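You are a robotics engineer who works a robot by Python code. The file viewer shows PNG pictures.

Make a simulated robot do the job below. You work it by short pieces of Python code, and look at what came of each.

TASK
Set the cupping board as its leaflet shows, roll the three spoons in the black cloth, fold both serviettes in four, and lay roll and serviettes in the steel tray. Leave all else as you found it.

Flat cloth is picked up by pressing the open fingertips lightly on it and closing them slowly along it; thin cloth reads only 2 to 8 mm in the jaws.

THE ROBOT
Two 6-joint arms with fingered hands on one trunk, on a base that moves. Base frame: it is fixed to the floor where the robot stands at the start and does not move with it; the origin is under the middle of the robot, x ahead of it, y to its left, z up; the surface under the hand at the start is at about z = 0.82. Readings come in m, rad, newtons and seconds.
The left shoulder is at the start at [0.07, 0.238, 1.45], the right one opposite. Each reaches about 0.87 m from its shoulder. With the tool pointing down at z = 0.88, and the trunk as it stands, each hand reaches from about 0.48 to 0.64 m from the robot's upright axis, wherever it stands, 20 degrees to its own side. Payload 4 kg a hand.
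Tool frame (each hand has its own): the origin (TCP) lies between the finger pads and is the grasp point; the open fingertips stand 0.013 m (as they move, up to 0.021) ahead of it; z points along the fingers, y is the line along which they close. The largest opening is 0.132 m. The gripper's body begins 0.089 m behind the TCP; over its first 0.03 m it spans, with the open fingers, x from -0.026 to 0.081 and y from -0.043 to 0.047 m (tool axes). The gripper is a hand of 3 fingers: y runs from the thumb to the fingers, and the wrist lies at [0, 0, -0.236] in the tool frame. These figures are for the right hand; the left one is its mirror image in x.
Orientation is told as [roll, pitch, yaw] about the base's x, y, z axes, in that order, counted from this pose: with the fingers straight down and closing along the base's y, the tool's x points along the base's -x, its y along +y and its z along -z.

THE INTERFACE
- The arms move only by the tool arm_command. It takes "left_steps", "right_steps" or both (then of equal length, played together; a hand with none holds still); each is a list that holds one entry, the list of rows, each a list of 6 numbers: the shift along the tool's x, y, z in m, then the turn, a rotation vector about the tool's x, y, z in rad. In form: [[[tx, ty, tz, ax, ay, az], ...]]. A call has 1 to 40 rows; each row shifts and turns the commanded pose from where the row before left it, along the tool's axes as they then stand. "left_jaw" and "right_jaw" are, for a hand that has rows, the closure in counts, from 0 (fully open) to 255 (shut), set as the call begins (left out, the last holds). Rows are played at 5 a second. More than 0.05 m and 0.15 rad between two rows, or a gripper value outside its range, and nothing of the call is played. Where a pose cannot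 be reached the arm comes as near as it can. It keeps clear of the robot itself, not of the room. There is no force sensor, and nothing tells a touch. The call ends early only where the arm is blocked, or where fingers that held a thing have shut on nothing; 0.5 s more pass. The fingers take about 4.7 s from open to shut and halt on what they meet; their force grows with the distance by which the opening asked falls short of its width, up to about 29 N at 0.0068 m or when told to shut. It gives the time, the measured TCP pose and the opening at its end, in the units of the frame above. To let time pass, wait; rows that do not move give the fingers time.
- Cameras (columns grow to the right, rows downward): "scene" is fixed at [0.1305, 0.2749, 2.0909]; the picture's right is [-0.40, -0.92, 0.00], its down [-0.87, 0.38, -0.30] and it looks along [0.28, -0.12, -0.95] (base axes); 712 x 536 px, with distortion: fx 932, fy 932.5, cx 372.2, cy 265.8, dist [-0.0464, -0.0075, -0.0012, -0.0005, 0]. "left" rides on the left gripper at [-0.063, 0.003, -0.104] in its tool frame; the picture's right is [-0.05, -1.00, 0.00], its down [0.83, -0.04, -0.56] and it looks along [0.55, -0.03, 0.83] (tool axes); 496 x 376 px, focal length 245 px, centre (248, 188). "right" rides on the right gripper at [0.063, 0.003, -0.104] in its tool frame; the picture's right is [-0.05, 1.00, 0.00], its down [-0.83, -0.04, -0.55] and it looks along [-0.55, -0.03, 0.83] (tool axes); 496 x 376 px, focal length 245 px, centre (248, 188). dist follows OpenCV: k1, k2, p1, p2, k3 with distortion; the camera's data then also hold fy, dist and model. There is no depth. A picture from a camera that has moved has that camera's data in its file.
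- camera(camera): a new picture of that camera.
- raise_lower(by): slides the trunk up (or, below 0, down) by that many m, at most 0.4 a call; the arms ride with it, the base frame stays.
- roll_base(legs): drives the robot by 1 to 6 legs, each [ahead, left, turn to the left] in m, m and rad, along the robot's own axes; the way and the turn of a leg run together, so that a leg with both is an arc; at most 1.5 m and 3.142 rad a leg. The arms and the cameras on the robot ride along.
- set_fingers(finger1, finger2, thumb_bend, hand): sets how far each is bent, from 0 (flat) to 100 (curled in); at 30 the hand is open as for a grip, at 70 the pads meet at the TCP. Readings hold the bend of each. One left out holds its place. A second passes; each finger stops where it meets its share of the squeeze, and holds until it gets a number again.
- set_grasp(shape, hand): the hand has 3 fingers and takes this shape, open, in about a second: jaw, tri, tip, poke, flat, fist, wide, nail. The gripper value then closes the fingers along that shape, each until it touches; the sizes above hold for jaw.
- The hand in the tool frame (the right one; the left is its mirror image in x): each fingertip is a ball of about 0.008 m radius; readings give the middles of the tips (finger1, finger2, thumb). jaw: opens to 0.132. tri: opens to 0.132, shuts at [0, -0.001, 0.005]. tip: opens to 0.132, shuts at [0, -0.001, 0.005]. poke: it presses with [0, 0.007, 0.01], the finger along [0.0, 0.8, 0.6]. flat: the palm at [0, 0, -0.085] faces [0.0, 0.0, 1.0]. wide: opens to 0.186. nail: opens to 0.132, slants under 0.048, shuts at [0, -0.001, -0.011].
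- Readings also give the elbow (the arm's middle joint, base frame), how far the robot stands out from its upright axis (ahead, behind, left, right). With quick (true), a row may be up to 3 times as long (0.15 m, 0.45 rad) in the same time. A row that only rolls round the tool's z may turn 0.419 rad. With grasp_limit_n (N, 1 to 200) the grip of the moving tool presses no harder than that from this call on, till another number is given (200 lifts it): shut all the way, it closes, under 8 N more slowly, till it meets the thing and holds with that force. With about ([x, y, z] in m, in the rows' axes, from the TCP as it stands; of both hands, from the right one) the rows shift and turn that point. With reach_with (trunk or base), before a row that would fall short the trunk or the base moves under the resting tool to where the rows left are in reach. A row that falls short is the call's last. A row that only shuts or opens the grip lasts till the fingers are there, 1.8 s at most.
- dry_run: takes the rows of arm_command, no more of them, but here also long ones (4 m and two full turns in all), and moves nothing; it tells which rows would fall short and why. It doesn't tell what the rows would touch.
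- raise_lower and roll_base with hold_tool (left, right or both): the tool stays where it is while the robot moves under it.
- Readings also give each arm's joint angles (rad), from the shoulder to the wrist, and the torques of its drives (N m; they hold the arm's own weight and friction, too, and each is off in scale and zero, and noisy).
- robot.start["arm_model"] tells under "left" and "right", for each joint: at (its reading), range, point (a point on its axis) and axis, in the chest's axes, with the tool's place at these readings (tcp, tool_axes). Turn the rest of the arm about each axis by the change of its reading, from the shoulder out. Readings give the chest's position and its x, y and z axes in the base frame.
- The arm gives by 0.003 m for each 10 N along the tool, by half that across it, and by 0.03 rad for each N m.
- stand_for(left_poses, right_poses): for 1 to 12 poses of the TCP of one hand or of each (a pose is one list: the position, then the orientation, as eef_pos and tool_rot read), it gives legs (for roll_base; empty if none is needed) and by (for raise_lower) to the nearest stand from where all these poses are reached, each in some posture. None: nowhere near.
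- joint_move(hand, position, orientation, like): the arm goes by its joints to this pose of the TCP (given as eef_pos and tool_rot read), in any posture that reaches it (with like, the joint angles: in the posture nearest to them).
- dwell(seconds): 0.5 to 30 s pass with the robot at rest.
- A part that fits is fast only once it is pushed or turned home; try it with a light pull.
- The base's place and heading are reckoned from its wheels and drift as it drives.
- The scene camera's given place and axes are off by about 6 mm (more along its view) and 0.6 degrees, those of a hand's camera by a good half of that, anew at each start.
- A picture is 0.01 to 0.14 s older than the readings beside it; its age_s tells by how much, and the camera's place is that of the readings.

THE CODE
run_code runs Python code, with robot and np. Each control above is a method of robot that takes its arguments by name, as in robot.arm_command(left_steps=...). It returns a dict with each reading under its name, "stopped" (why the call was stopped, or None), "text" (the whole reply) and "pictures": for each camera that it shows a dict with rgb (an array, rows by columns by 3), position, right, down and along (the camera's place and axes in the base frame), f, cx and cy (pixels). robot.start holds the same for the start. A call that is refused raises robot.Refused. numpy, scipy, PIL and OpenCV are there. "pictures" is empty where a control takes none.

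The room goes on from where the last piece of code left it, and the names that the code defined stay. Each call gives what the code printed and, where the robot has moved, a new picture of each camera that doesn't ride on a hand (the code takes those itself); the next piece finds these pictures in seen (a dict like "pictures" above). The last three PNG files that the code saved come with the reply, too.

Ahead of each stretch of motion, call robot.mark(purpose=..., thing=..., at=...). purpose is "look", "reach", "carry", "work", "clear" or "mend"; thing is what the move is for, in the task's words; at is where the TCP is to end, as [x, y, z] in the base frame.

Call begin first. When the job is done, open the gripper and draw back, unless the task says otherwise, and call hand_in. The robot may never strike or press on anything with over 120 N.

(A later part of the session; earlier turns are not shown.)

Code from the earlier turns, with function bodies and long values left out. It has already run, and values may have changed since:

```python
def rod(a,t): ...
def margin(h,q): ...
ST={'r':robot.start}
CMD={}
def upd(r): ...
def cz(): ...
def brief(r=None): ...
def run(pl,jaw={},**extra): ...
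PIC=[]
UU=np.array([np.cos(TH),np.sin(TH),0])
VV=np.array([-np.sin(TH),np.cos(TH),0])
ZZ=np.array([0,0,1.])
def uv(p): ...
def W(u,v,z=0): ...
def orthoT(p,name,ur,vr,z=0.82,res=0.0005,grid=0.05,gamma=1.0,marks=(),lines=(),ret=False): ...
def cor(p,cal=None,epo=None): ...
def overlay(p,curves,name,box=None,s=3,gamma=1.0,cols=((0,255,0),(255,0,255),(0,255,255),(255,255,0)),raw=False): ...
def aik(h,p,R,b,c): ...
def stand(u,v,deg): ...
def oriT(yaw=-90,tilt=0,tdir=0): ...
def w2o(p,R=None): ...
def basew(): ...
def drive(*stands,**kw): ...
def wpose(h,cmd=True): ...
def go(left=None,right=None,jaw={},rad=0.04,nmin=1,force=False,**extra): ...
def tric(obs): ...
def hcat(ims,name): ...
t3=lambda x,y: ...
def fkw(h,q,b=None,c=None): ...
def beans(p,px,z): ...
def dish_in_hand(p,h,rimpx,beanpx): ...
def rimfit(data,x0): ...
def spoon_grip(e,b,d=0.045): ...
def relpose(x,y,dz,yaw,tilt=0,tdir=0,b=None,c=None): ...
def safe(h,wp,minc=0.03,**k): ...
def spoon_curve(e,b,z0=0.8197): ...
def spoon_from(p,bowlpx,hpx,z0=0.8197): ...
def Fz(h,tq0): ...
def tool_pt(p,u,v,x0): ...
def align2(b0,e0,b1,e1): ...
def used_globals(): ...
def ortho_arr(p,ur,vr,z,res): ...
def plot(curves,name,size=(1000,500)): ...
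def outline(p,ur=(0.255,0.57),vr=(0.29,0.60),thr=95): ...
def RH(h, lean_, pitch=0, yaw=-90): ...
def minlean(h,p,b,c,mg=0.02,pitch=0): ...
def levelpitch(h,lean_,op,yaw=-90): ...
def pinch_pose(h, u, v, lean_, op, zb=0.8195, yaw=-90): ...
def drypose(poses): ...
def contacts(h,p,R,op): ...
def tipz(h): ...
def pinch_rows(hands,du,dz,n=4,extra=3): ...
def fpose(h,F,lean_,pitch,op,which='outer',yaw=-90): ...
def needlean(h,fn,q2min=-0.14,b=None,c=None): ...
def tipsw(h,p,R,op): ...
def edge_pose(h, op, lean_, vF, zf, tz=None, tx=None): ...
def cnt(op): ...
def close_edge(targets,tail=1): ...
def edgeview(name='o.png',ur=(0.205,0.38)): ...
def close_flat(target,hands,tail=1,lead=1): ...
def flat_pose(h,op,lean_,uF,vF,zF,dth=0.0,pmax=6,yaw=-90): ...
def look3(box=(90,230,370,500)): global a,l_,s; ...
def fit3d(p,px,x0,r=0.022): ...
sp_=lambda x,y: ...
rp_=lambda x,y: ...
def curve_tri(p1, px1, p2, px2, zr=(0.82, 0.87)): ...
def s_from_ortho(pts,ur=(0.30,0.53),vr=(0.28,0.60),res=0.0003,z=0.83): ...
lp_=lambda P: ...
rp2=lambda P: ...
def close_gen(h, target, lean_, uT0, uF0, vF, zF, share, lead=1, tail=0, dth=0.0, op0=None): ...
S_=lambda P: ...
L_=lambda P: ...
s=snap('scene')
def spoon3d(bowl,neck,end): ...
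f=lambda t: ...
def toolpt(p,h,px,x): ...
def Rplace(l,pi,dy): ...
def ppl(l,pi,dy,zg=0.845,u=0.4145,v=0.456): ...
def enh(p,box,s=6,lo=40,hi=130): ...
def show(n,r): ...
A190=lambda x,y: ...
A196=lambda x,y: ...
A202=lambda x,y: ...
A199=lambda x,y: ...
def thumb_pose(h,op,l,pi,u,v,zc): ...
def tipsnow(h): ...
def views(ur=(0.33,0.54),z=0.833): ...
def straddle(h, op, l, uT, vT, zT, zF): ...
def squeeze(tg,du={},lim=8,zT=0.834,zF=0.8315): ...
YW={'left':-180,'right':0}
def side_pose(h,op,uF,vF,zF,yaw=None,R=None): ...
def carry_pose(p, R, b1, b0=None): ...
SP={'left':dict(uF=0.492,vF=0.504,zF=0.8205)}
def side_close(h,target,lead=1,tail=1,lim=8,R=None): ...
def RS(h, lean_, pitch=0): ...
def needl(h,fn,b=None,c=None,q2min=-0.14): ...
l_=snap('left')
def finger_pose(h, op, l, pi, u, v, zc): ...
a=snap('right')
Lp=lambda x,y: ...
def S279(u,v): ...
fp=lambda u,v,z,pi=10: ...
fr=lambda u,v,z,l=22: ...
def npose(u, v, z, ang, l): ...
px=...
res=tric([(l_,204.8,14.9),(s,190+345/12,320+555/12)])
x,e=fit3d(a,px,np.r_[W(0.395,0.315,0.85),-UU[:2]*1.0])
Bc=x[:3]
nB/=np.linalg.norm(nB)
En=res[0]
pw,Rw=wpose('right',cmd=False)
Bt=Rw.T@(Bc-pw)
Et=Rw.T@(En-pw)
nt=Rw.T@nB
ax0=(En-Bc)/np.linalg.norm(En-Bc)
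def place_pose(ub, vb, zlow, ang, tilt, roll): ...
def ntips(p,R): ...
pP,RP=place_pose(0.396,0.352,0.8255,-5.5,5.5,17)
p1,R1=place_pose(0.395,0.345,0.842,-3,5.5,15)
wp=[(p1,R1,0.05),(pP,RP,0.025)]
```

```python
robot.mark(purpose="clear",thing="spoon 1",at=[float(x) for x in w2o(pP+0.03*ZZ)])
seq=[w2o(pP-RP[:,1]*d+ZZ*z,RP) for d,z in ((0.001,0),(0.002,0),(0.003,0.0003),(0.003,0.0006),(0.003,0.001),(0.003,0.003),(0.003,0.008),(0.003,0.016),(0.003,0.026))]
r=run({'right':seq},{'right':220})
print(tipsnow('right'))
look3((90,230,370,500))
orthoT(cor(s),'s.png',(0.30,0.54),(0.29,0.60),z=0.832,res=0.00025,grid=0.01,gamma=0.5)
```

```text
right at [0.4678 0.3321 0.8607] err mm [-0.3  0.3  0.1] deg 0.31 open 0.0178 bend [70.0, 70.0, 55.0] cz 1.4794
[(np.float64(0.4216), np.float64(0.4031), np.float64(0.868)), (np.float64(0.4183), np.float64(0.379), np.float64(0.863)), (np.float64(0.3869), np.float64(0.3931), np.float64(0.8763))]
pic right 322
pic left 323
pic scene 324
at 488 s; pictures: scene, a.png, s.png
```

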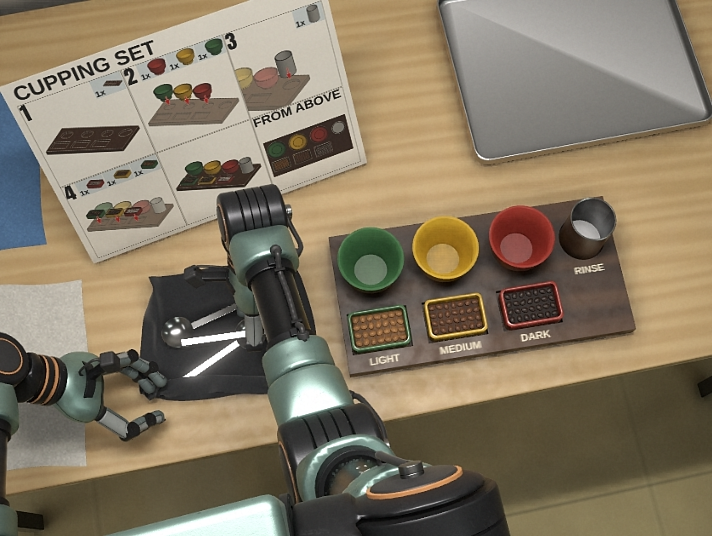

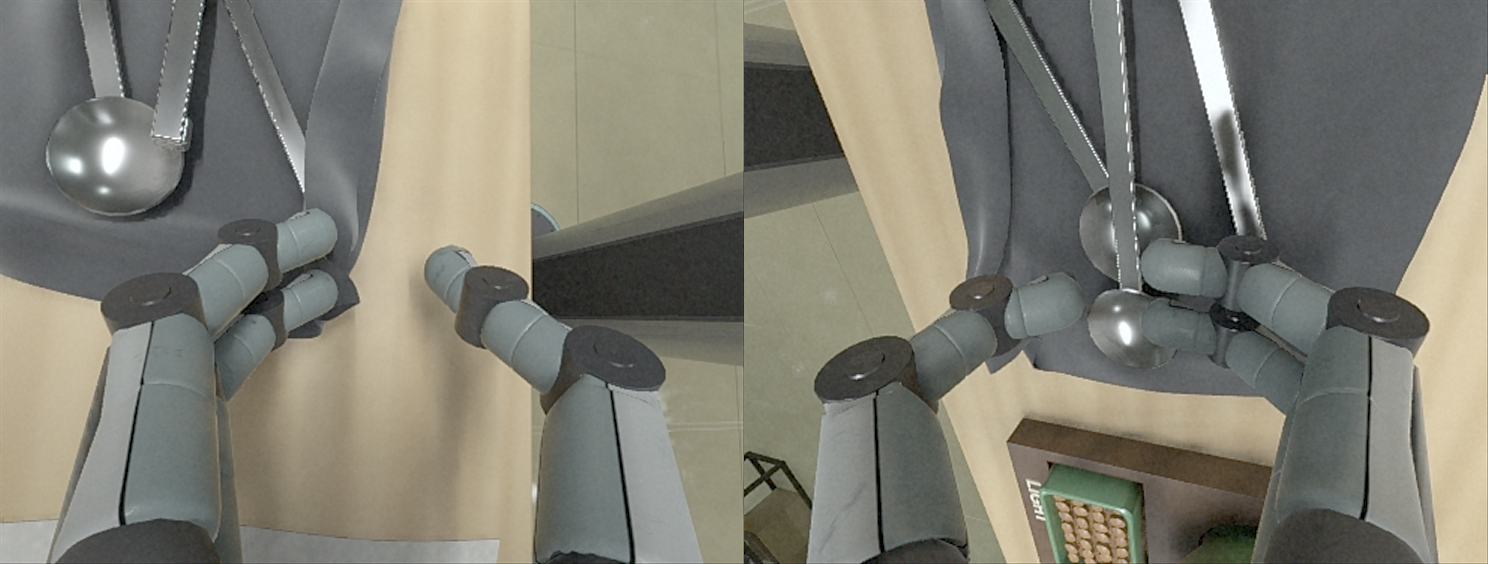

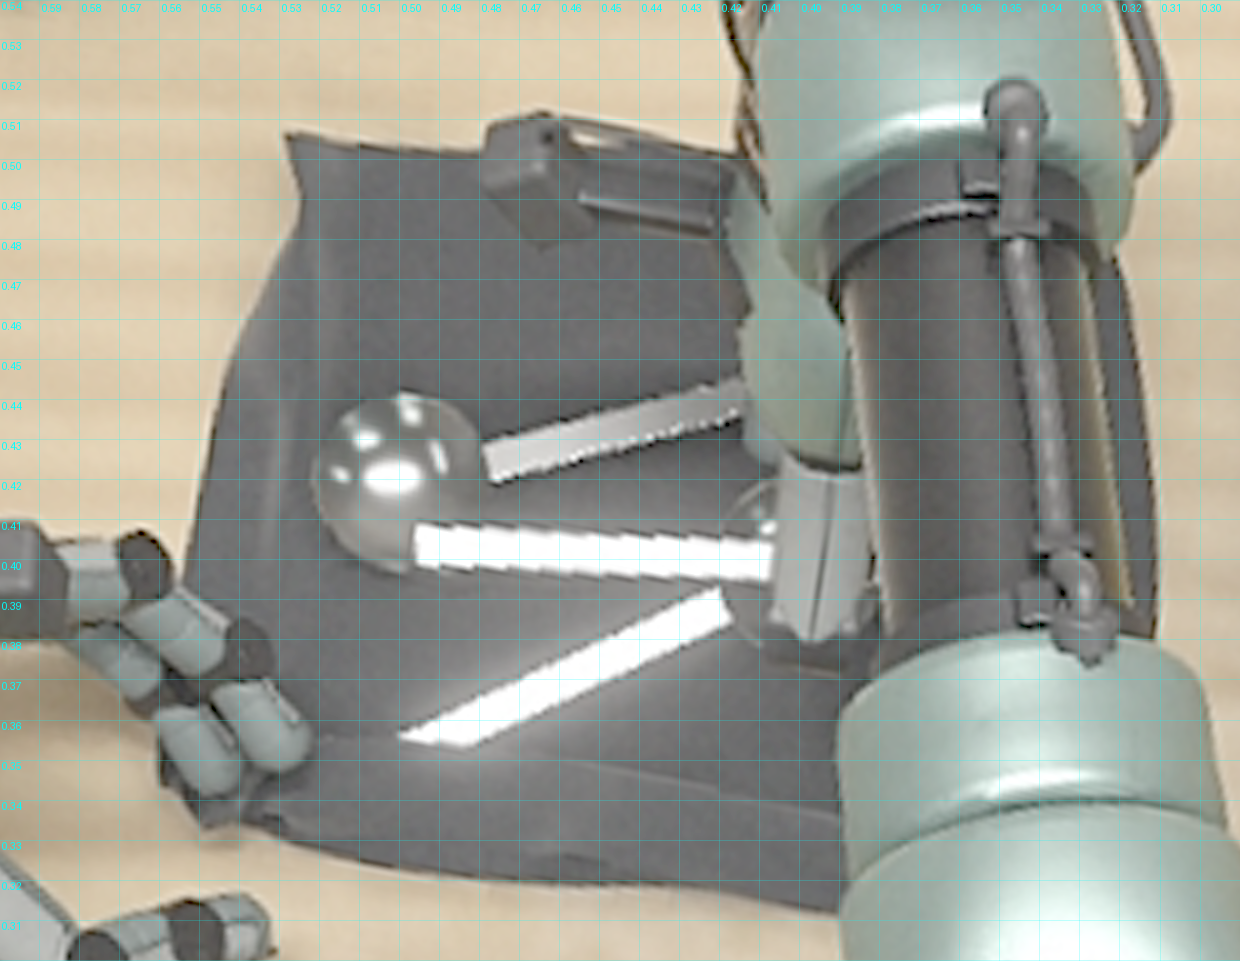

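```python
Tn=np.array(ST['r']['right_fingertips']); print(Tn)
def nfp(u,v,z,l=9,pi=17):
    R=RH('right',l,pi); return W(u,v,z)-R@Tn[1],R
print(needl('right',lambda l:nfp(0.472,0.374,0.8315,l)),needl('right',lambda l:nfp(0.4415,0.374,0.8315,l)))
p,R=nfp(0.472,0.374,0.8315); print(ntips(p,R))
# measure the far ridges
hcat([overlay(a,[],None,box=(330,120,496,330),s=4.5,gamma=0.5),overlay(PIC[304] if isinstance(PIC[304],dict) else a,[],None,box=(300,60,496,270),s=4.5,gamma=0.5)],'a.png')
```

```text
[[ 0.0127  0.0169 -0.0111]
 [-0.0121  0.0167 -0.0094]
 [ 0.0003 -0.0181 -0.011 ]]
6.0 6.0
[array([0.4738, 0.3982, 0.8368]), array([0.472 , 0.374 , 0.8315]), array([0.4397, 0.386 , 0.845 ])]
at 488 s; pictures: a.png
```

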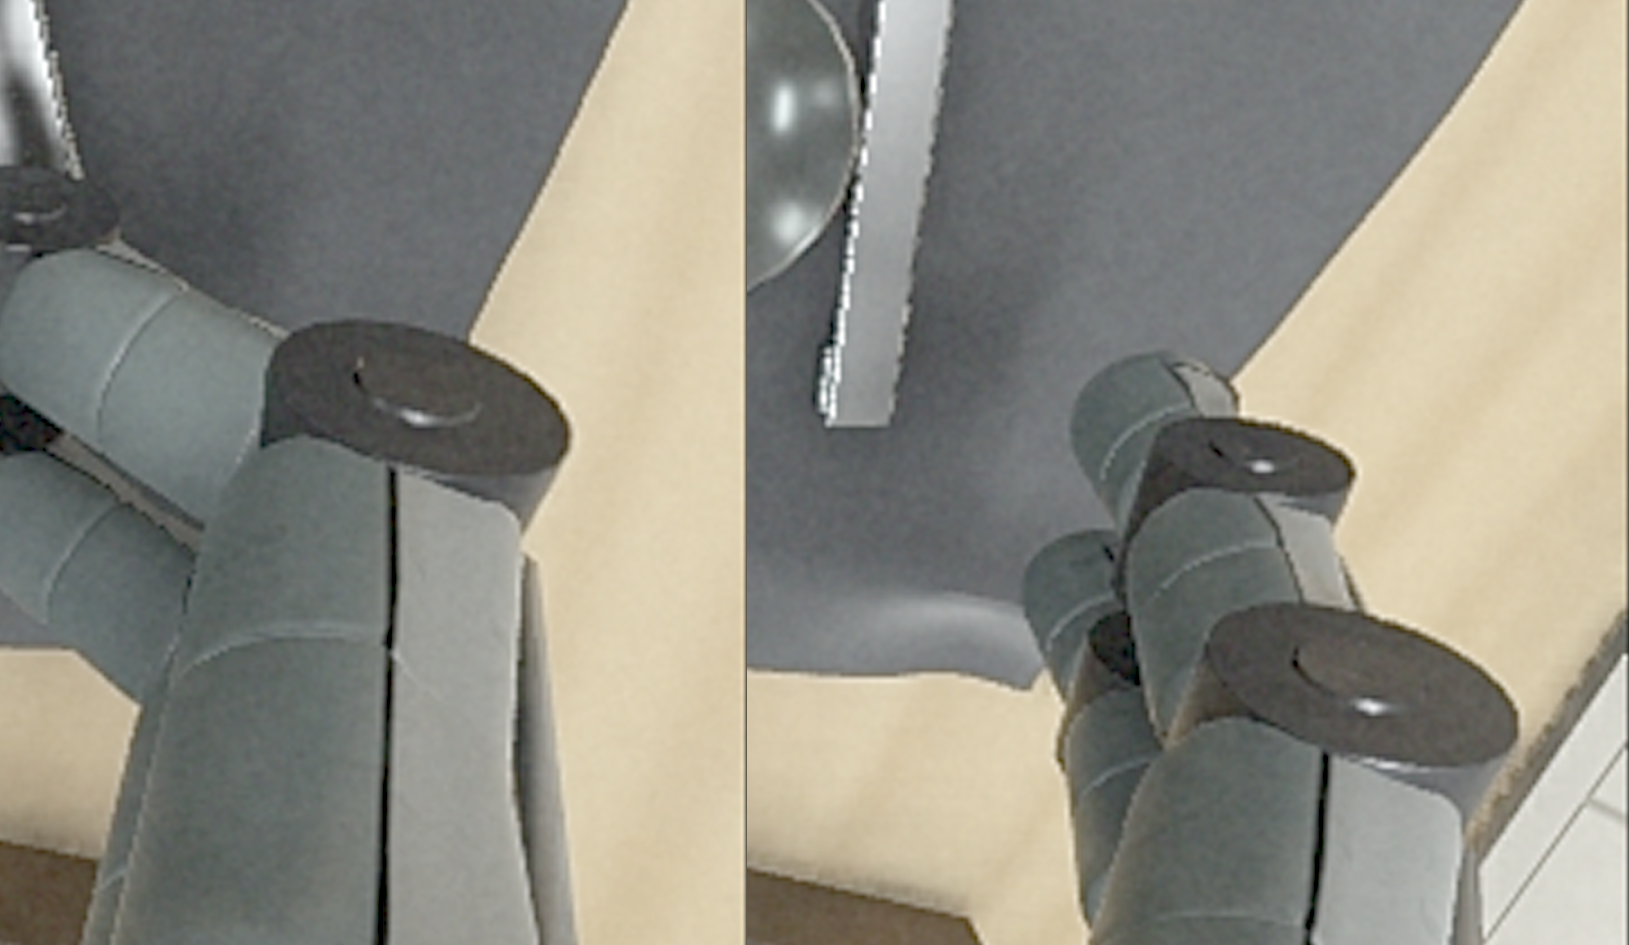

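```python
Tn=np.array([[0.012,0.027,-0.0115],[-0.012,0.027,-0.011],[0,-0.029,-0.0115]])
wp=[(*nfp(0.470,0.375,0.852,8,16),0.06),(*nfp(0.472,0.375,0.8318,8,16),0.04),(*nfp(0.4425,0.375,0.8315,8,16),0.025)]
pl_,Rl_=wpose('left')
wl=[(pl_+0.012*ZZ+0.004*VV-0.002*UU,Rl_,0.03),(pl_+0.05*ZZ+0.03*VV,Rl_,0.05)]
safe('right',wp,op=0.04,rad=0.004); safe('left',wl,op=0.03)
robot.mark(purpose="work",thing="spoons on the black cloth",at=[float(x) for x in w2o(wp[-1][0])])
r=go(right=wp,left=wl,jaw={'right':cnt(0.038)},rad=0.004)
print(tipsnow('right'))
look3((90,230,370,500))
orthoT(cor(s),'s.png',(0.30,0.54),(0.29,0.60),z=0.832,res=0.00025,grid=0.01,gamma=0.5)
```

```text
right rows 12 margin 0.03 leaflet (0.053, 'f1', [0.443, 0.388])
left rows 7 margin 0.03 leaflet (0.138, 'f1', [0.327, 0.54])
  left at [0.4238 0.5159 0.9049] err mm [-0.4  0.1 -0.3] deg 0.04 open 0.0293 bend [61.0, 61.0, 61.0] cz 1.4795
  right at [0.4799 0.3247 0.83  ] err mm [-0.2 -0.  -0.1] deg 0.29 open 0.0354 bend [63.0, 63.0, 45.0] cz 1.4795
[(np.float64(0.4434), np.float64(0.3991), np.float64(0.8342)), (np.float64(0.442), np.float64(0.3745), np.float64(0.8314)), (np.float64(0.391), np.float64(0.3868), np.float64(0.8495))]
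pic right 325
pic left 326
pic scene 327
at 491 s; pictures: scene, a.png, s.png
```

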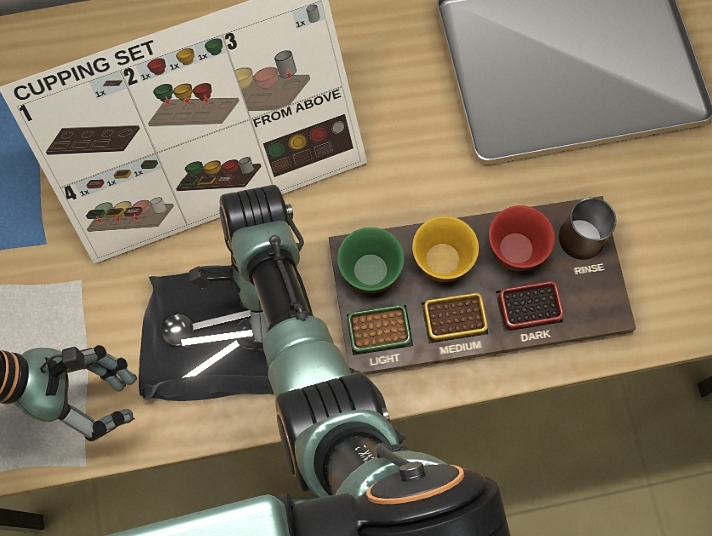

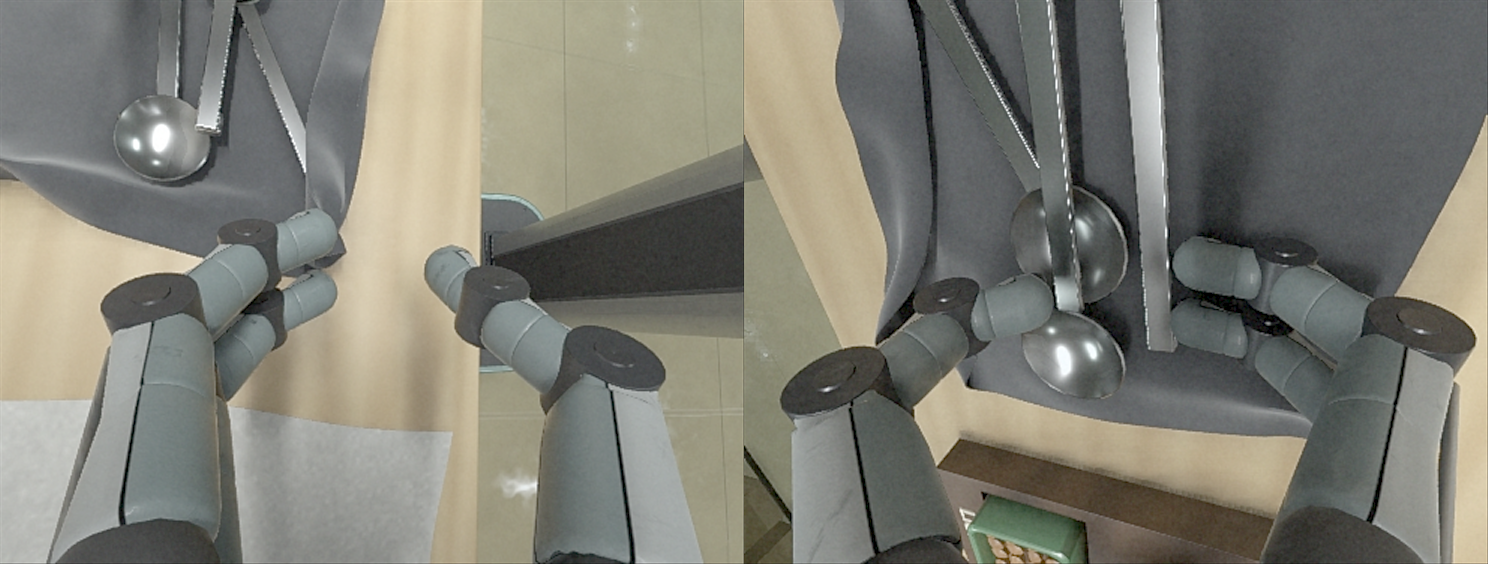

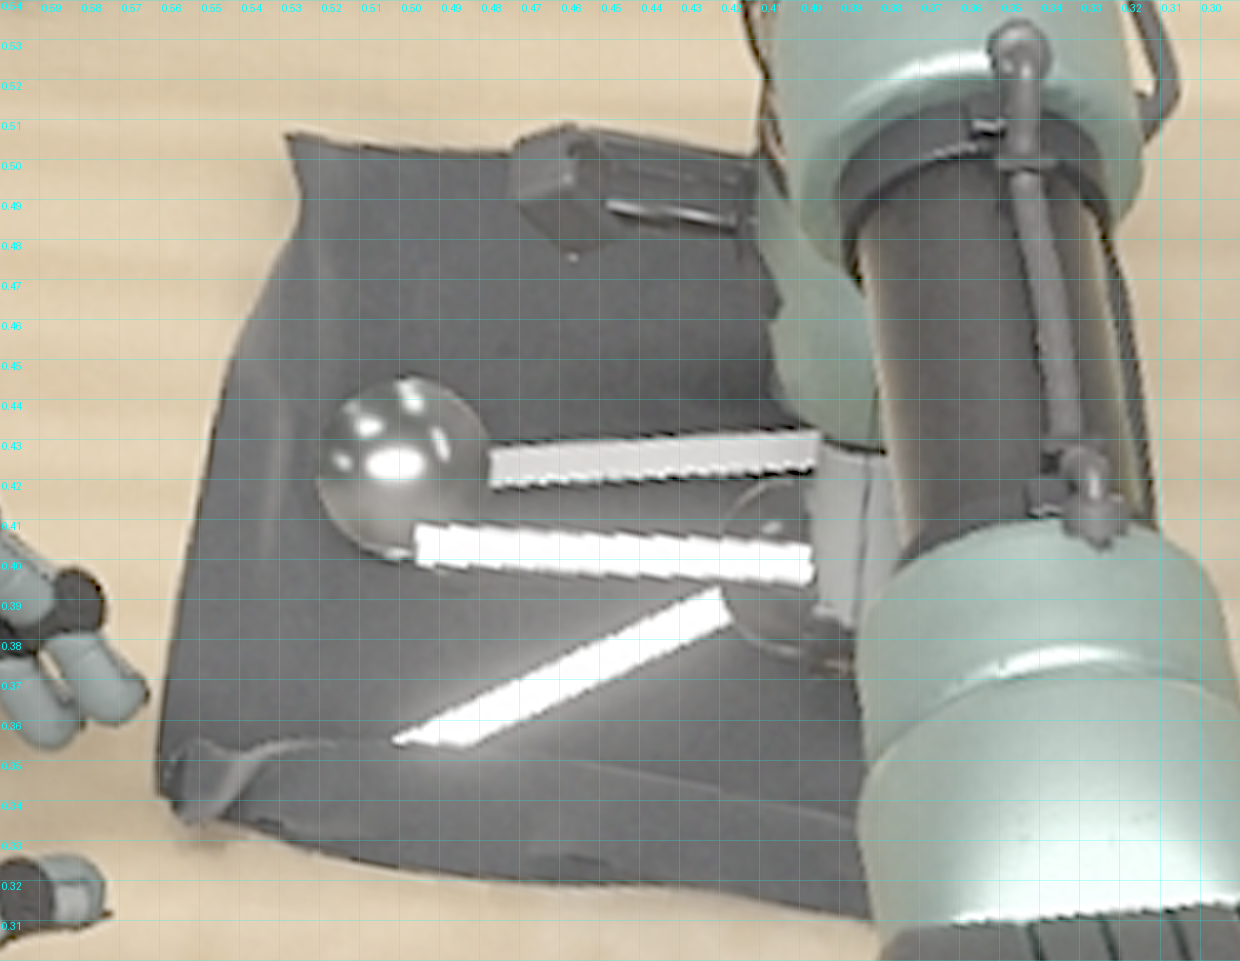

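```python
print(SP,YW)
SP['right']=dict(uF=0.481,vF=0.373,zF=0.8205)
pS,RS_=side_pose('right',0.04,**SP['right'])
print(uv(pS),pS[2],aik('right',pS,RS_,basew(),cz()).round(2))
robot.mark(purpose="reach",thing="black cloth, far flap",at=[float(x) for x in w2o(pS)])
p0,R0_=wpose('right')
wp=[(p0+0.006*UU+0.008*ZZ,R0_,0.04),(W(0.44,0.365,0.885),RH('right',6,5),0.1)]
safe('right',wp,op=0.04)
r=go(right=wp,rad=0.006)
r=upd(robot.set_grasp(shape='jaw',hand='right')); CMD.pop('right',None)
wp=[(W(0.455,0.362,0.885),oriT(-55,5,90),0.1),(pS+0.03*ZZ,RS_,0.03)]
safe('right',wp,op=0.08)
r=go(right=wp,jaw={'right':cnt(0.04)},nmin=17,grasp_limit_n=8)
print(tipsnow('right'))
look3((90,230,370,500))
orthoT(cor(a),'s.png',(0.40,0.53),(0.28,0.44),z=0.822,res=0.00016,grid=0.01,gamma=0.5)
```

```text
{'left': {'uF': 0.492, 'vF': 0.504, 'zF': 0.8205}, 'right': {'uF': 0.481, 'vF': 0.3665, 'zF': 0.8205}} {'left': -180, 'right': 0}
[0.481 0.345] 0.8335 [ 0.34 -0.12  0.    0.93 -0.12 -1.27 -1.44]
right rows 5 margin 0.04 leaflet (0.076, 'f1', [0.418, 0.388])
  right at [0.5014 0.2978 0.885 ] err mm [-0.5  0.4  0. ] deg 0.19 open 0.0354 bend [63.0, 63.0, 45.0] cz 1.4794
right rows 15 margin 0.03 leaflet (0.081, 'f1', [0.461, 0.358])
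  right at [0.5397 0.2707 0.8639] err mm [ 0.6 -0.2  0.4] deg 0.19 open 0.0396 bend [58.0, 58.0, 58.0] cz 1.4794
[(np.float64(0.4696), np.float64(0.3729), np.float64(0.8576)), (np.float64(0.4934), np.float64(0.3732), np.float64(0.8587)), (np.float64(0.4816), np.float64(0.3162), np.float64(0.8595))]
pic right 328
pic left 329
pic scene 330
at 497 s; pictures: scene, a.png, s.png
```

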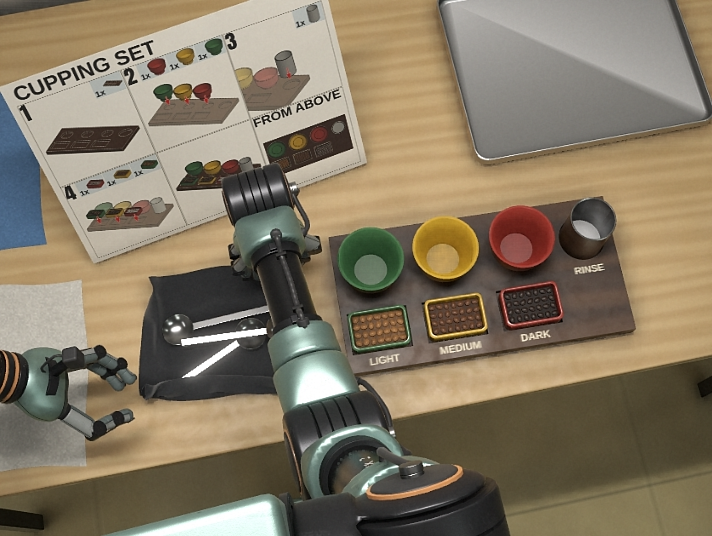

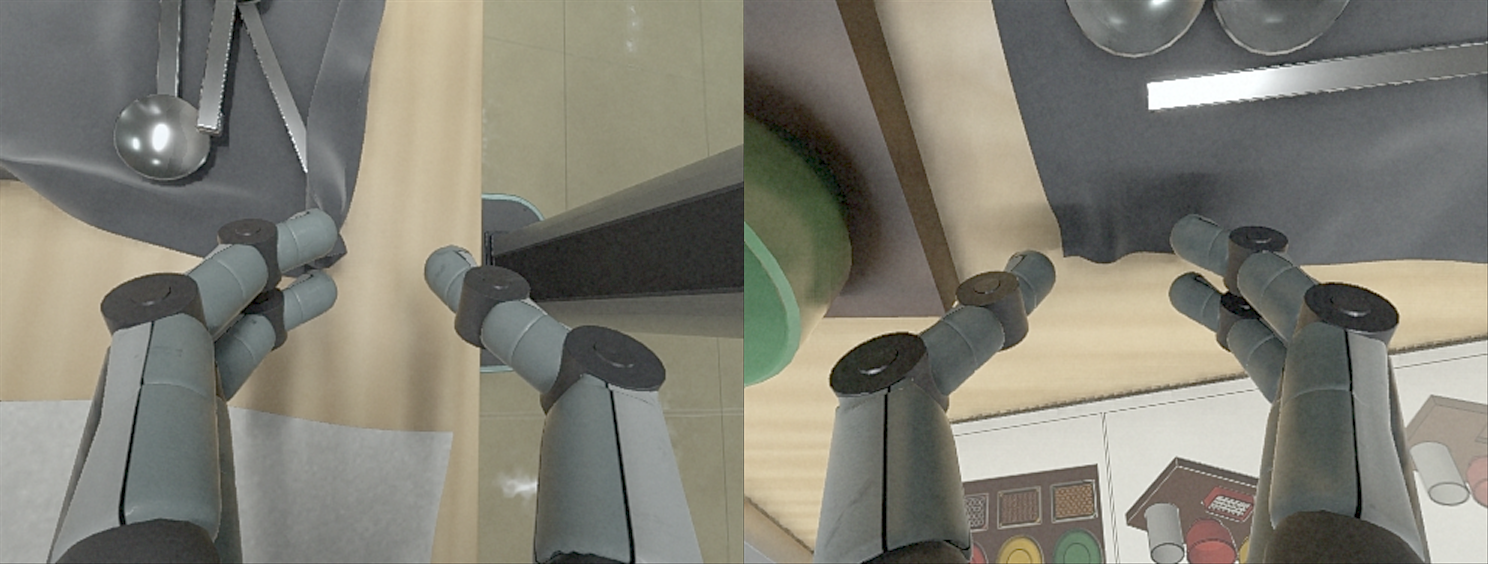

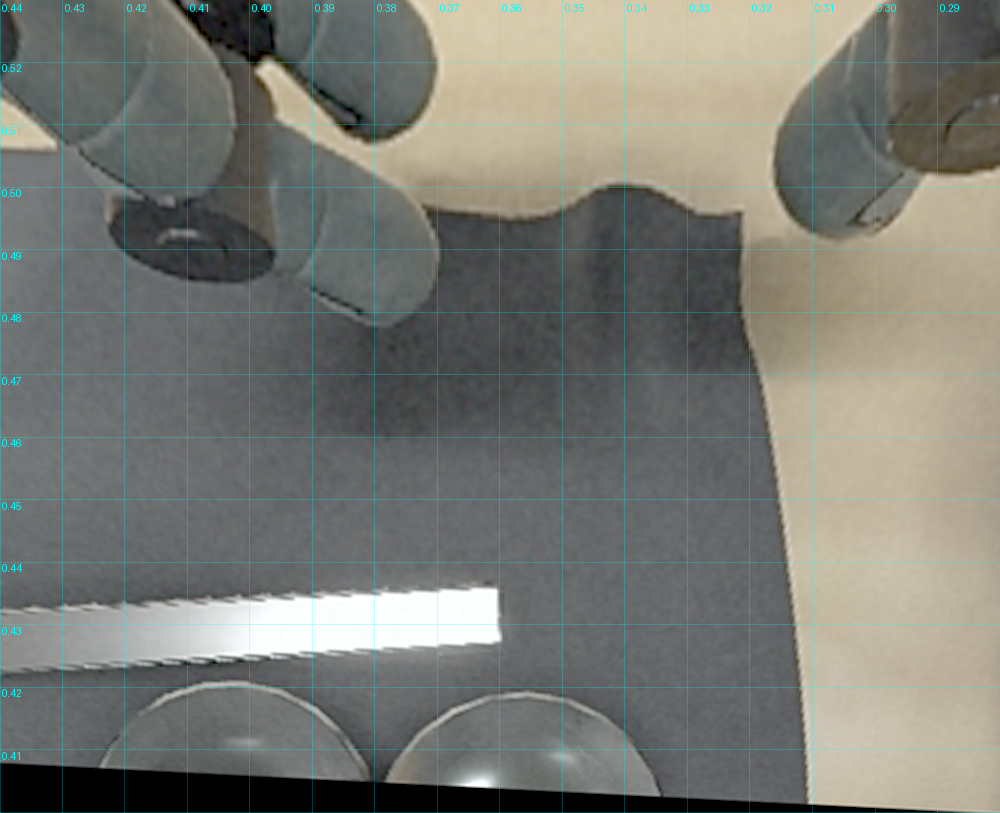

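```python
SP['right']=dict(uF=0.482,vF=0.362,zF=0.8205)
pS,RS_=side_pose('right',0.0355,**SP['right'])
r=go(right=[(pS+0.008*ZZ,RS_,0.04),(pS,RS_,0.015)],jaw={'right':cnt(0.0355)},rad=0.004)
print(tipsnow('right'))
robot.mark(purpose="work",thing="black cloth, far flap",at=[float(x) for x in w2o(side_pose('right',0.005,**SP['right'])[0])])
r=side_close('right',0.016)
print(tipsnow('right'))
look3((90,230,370,500))
```

```text
right at [0.5395 0.2624 0.8347] err mm [0.9 0.3 1.2] deg 0.19 open 0.0363 bend [59.0, 59.0, 59.0] cz 1.4795
[(np.float64(0.4698), np.float64(0.3616), np.float64(0.8286)), (np.float64(0.4943), np.float64(0.3628), np.float64(0.828)), (np.float64(0.4821), np.float64(0.31), np.float64(0.8295))]
  right at [0.5403 0.2716 0.8337] err mm [ 0.1 -0.1  0.2] deg 0.19 open 0.0139 bend [69.0, 69.0, 67.0] cz 1.4794
[(np.float64(0.4694), np.float64(0.3583), np.float64(0.8306)), (np.float64(0.4946), np.float64(0.3572), np.float64(0.8301)), (np.float64(0.4822), np.float64(0.3366), np.float64(0.8329))]
pic right 331
pic left 332
pic scene 333
at 500 s; pictures: scene, a.png, s.png
```

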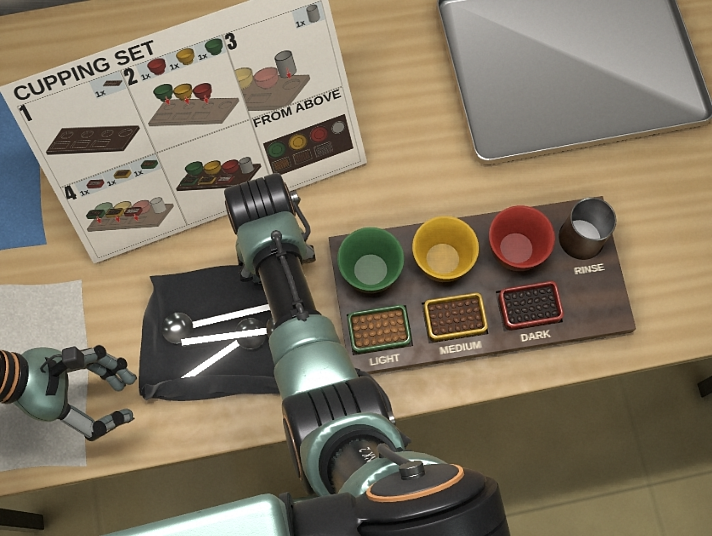

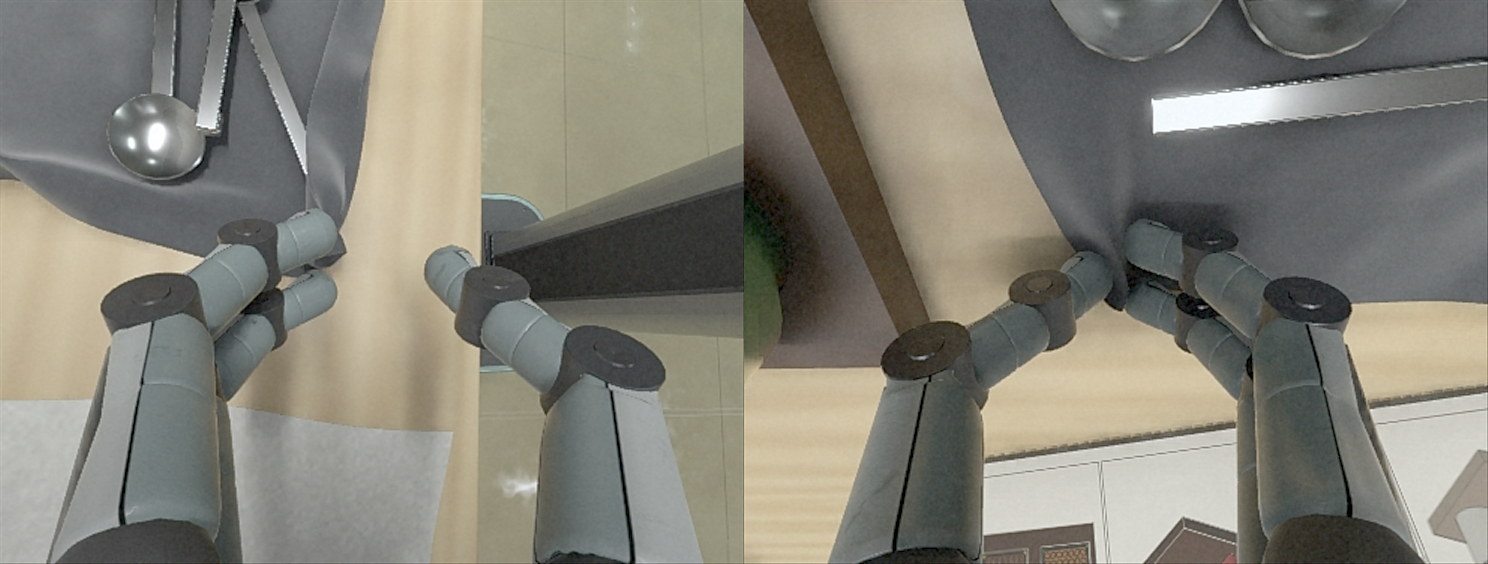

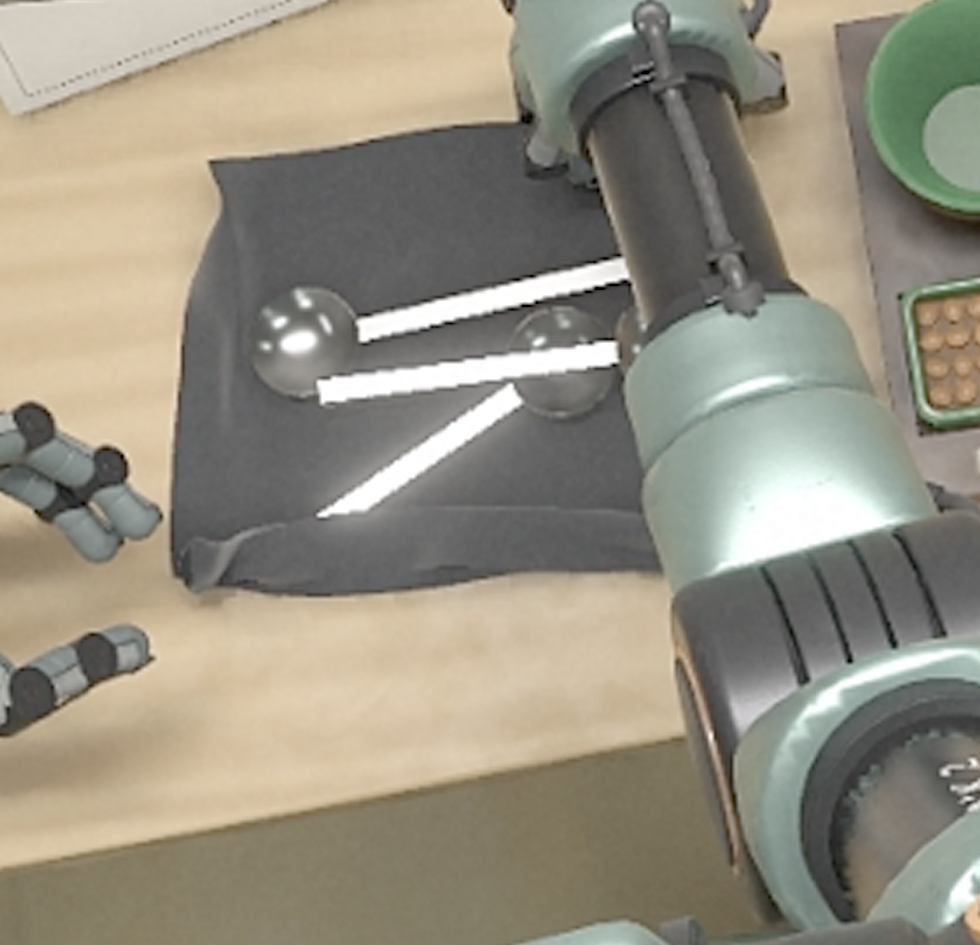

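```python
SP['right']['zF']=0.8192; SP['right']['vF']=0.360
r=side_close('right',0.0,lead=0,tail=2)
print(tipsnow('right'))
bC=stand(-0.04,0.44,0)
pR,_=wpose('right'); print(uv(pR),pR[2])
for b_ in (stand(-0.04,0.44,0),stand(-0.04,0.43,0),stand(-0.02,0.43,0)):
    print(uv(b_),'R',needl('right',lambda l:(W(0.48,0.35,0.848),RS('right',l,0)),b=b_),'L',needl('left',lambda l:(W(0.49,0.527,0.84),RS('left',l,0)),b=b_),
      'end R',needl('right',lambda l:(W(0.40,0.345,0.845),RS('right',l,-40)),b=b_),'L',needl('left',lambda l:(W(0.40,0.53,0.845),RS('left',l,-40)),b=b_))
look3((90,230,370,500))
```

```text
right at [0.5414 0.278  0.8332] err mm [0.2 0.3 1. ] deg 0.19 open 0.004 bend [71.0, 71.0, 71.0] cz 1.4795
[(np.float64(0.4697), np.float64(0.3592), np.float64(0.8287)), (np.float64(0.4939), np.float64(0.3582), np.float64(0.828)), (np.float64(0.4828), np.float64(0.3456), np.float64(0.8301))]
[0.482 0.352] 0.8321999999999998
[-0.04  0.44] R 17.0 L 17.0 end R 22.0 L 23.0
[-0.04  0.43] R 19.5 L 14.5 end R 24.0 L 20.5
[-0.02  0.43] R 20.5 L 15.5 end R 24.5 L 21.0
pic right 334
pic left 335
pic scene 336
at 502 s; pictures: scene, a.png, s.png
```

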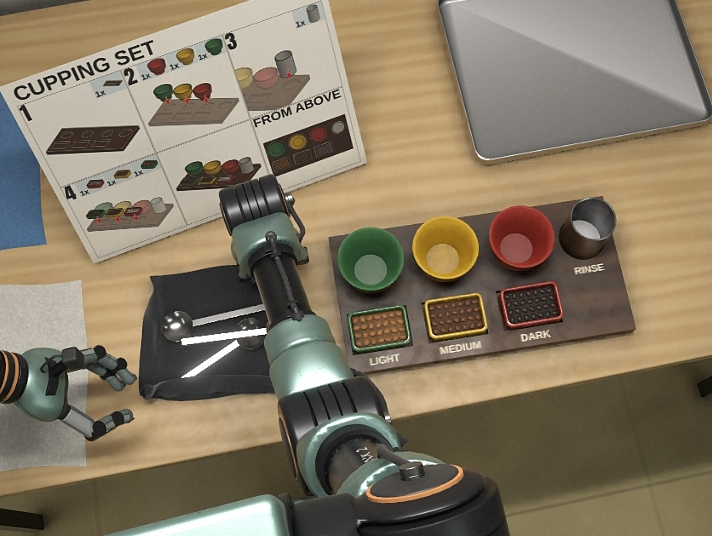

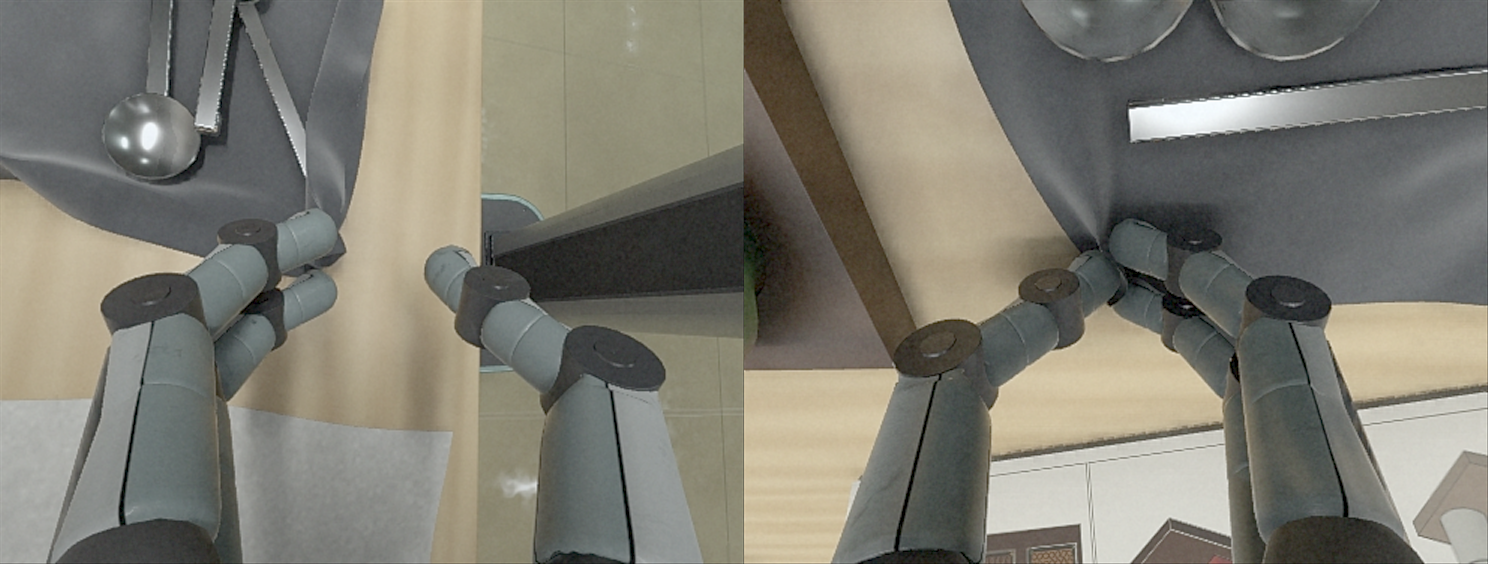

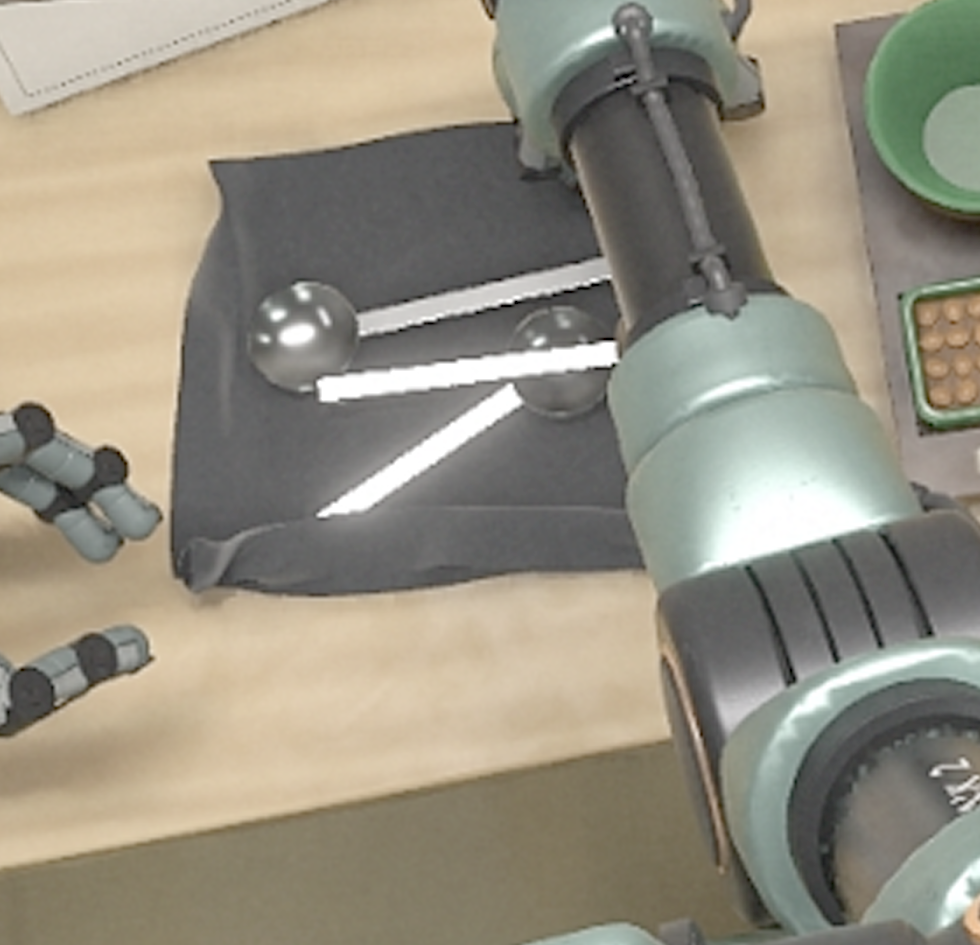

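```python
bC=stand(-0.04,0.43,0)
pH,RHh=W(0.479,0.350,0.848),RS('right',24,0)
p0,R0_=wpose('right')
r=go(right=[(p0+0.006*ZZ,R0_,0.03),(pH,RHh,0.04)],rad=0.004)
print(aik('right',pH,RHh,bC,cz()).round(2))
robot.mark(purpose="reach",thing="black cloth, far flap",at=[float(x) for x in w2o(W(0.49,0.527,0.84))])
r=drive(bC,hold_tool='right')
brief(); print(tipsnow('right'),tipsnow('left'))
look3((90,230,370,500))
```

```text
right at [0.5386 0.2765 0.8482] err mm [0.7 0.3 0.2] deg 0.41 open 0.0011 bend [71.0, 71.0, 71.0] cz 1.4794
[ 0.46 -0.11  0.    0.73  0.34 -1.19 -1.65]
legs [[-0.017 -0.06  -0.059]] stopped None now [-0.0393  0.4252] deg 0.1 ep 25 t 505.8
t 505.8 stopped None base [0.0389, 0.4351, -0.162] cz 1.4794 out [0.56, 0.27, 0.3, 0.3]
  left [0.3992, 0.4378, 0.9049] [-0.223, -0.668, -1.655] open 0.0293 bend [61.0, 61.0, 61.0] q [-0.045, -0.089, 0.0, 1.48, 0.581, -1.63, -0.017]
  right [0.5376, 0.2771, 0.8485] [0.414, -0.003, -0.16] open 0.0011 bend [71.0, 71.0, 71.0] q [0.435, -0.113, 0.0, 0.777, 0.333, -1.208, -1.646]
[(np.float64(0.4662), np.float64(0.3588), np.float64(0.8482)), (np.float64(0.4904), np.float64(0.3583), np.float64(0.8472)), (np.float64(0.4794), np.float64(0.3459), np.float64(0.844))] [(np.float64(0.3385), np.float64(0.4725), np.float64(0.9048)), (np.float64(0.3359), np.float64(0.4921), np.float64(0.8901)), (np.float64(0.2908), np.float64(0.4859), np.float64(0.9061))]
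pic right 337
pic left 338
pic scene 339
at 506 s; pictures: scene, a.png, s.png
```

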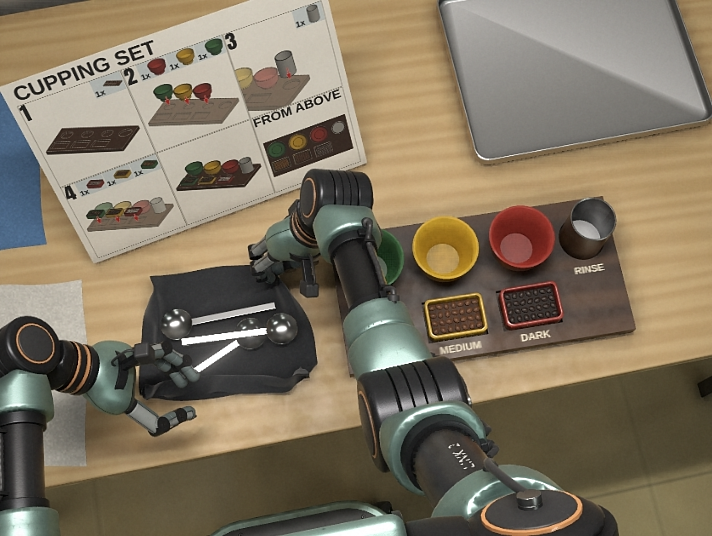

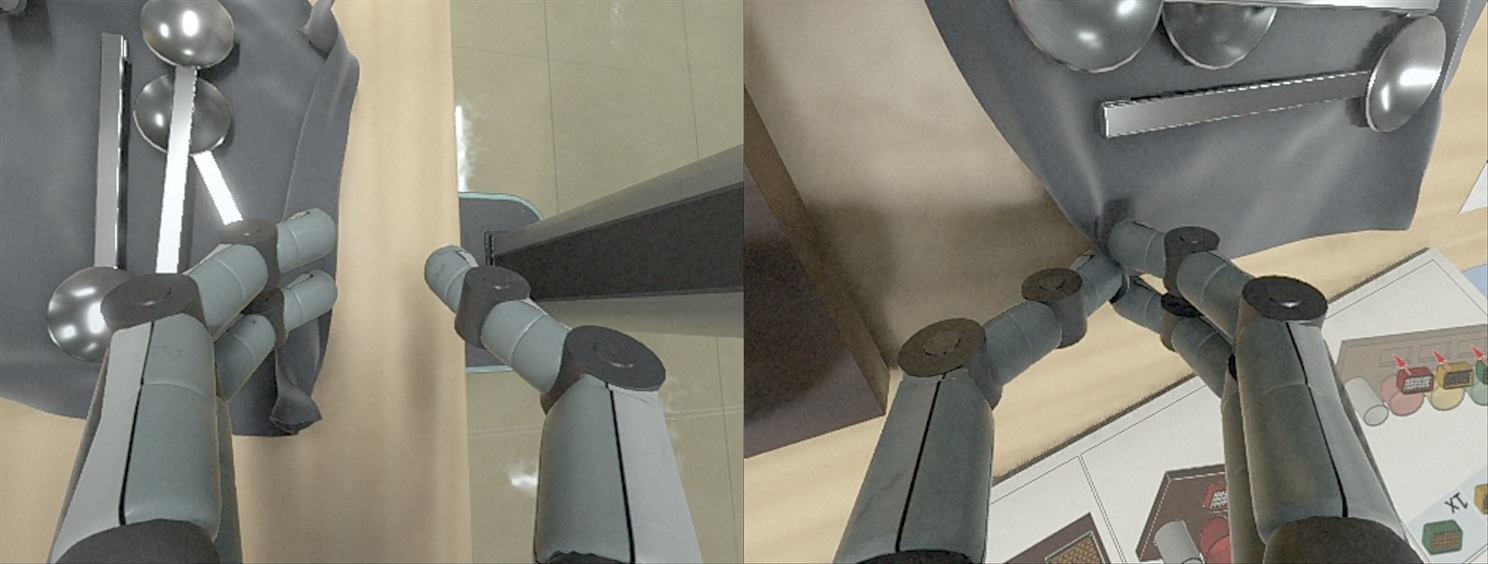

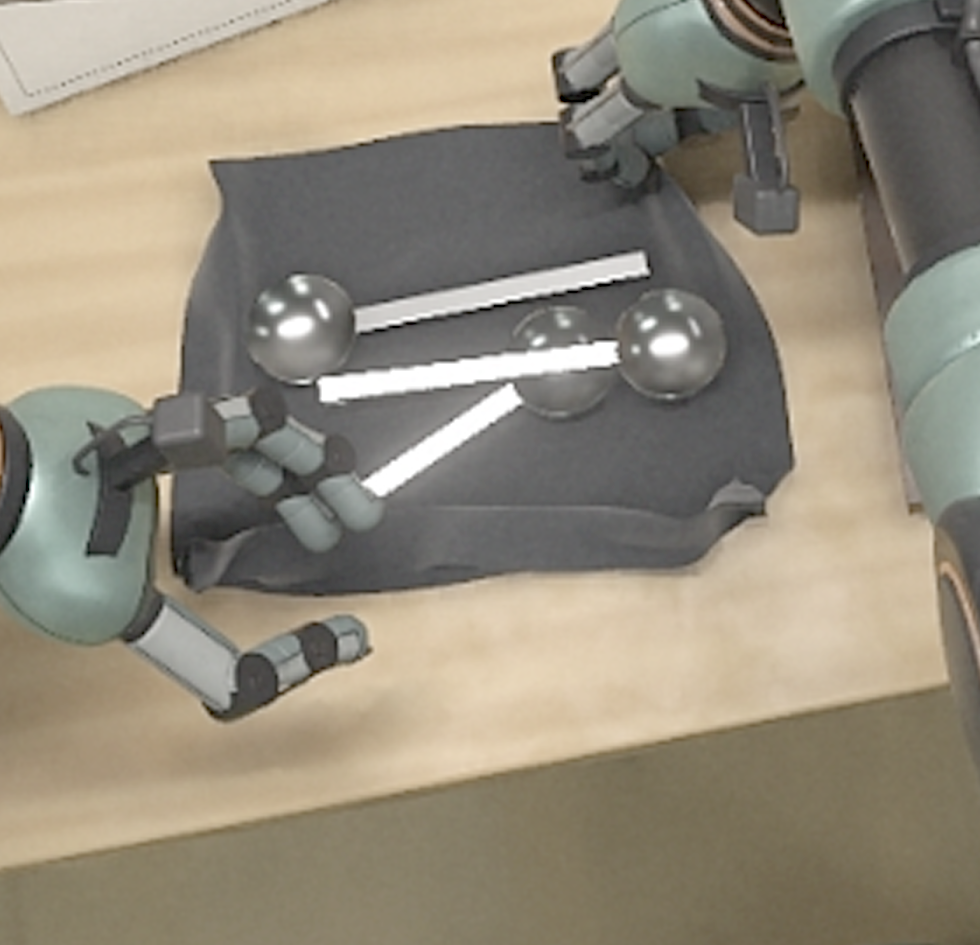

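```python
i0=orthoT(cor(s),None,(0.30,0.52),(0.30,0.58),z=0.831,res=0.0003,grid=0.01,gamma=0.5)
i1=orthoT(cor(l_),None,(0.30,0.52),(0.30,0.58),z=0.831,res=0.0003,grid=0.01,gamma=0.5)
hcat([i0,i1],'a.png')
```

```text
at 506 s; pictures: a.png
```

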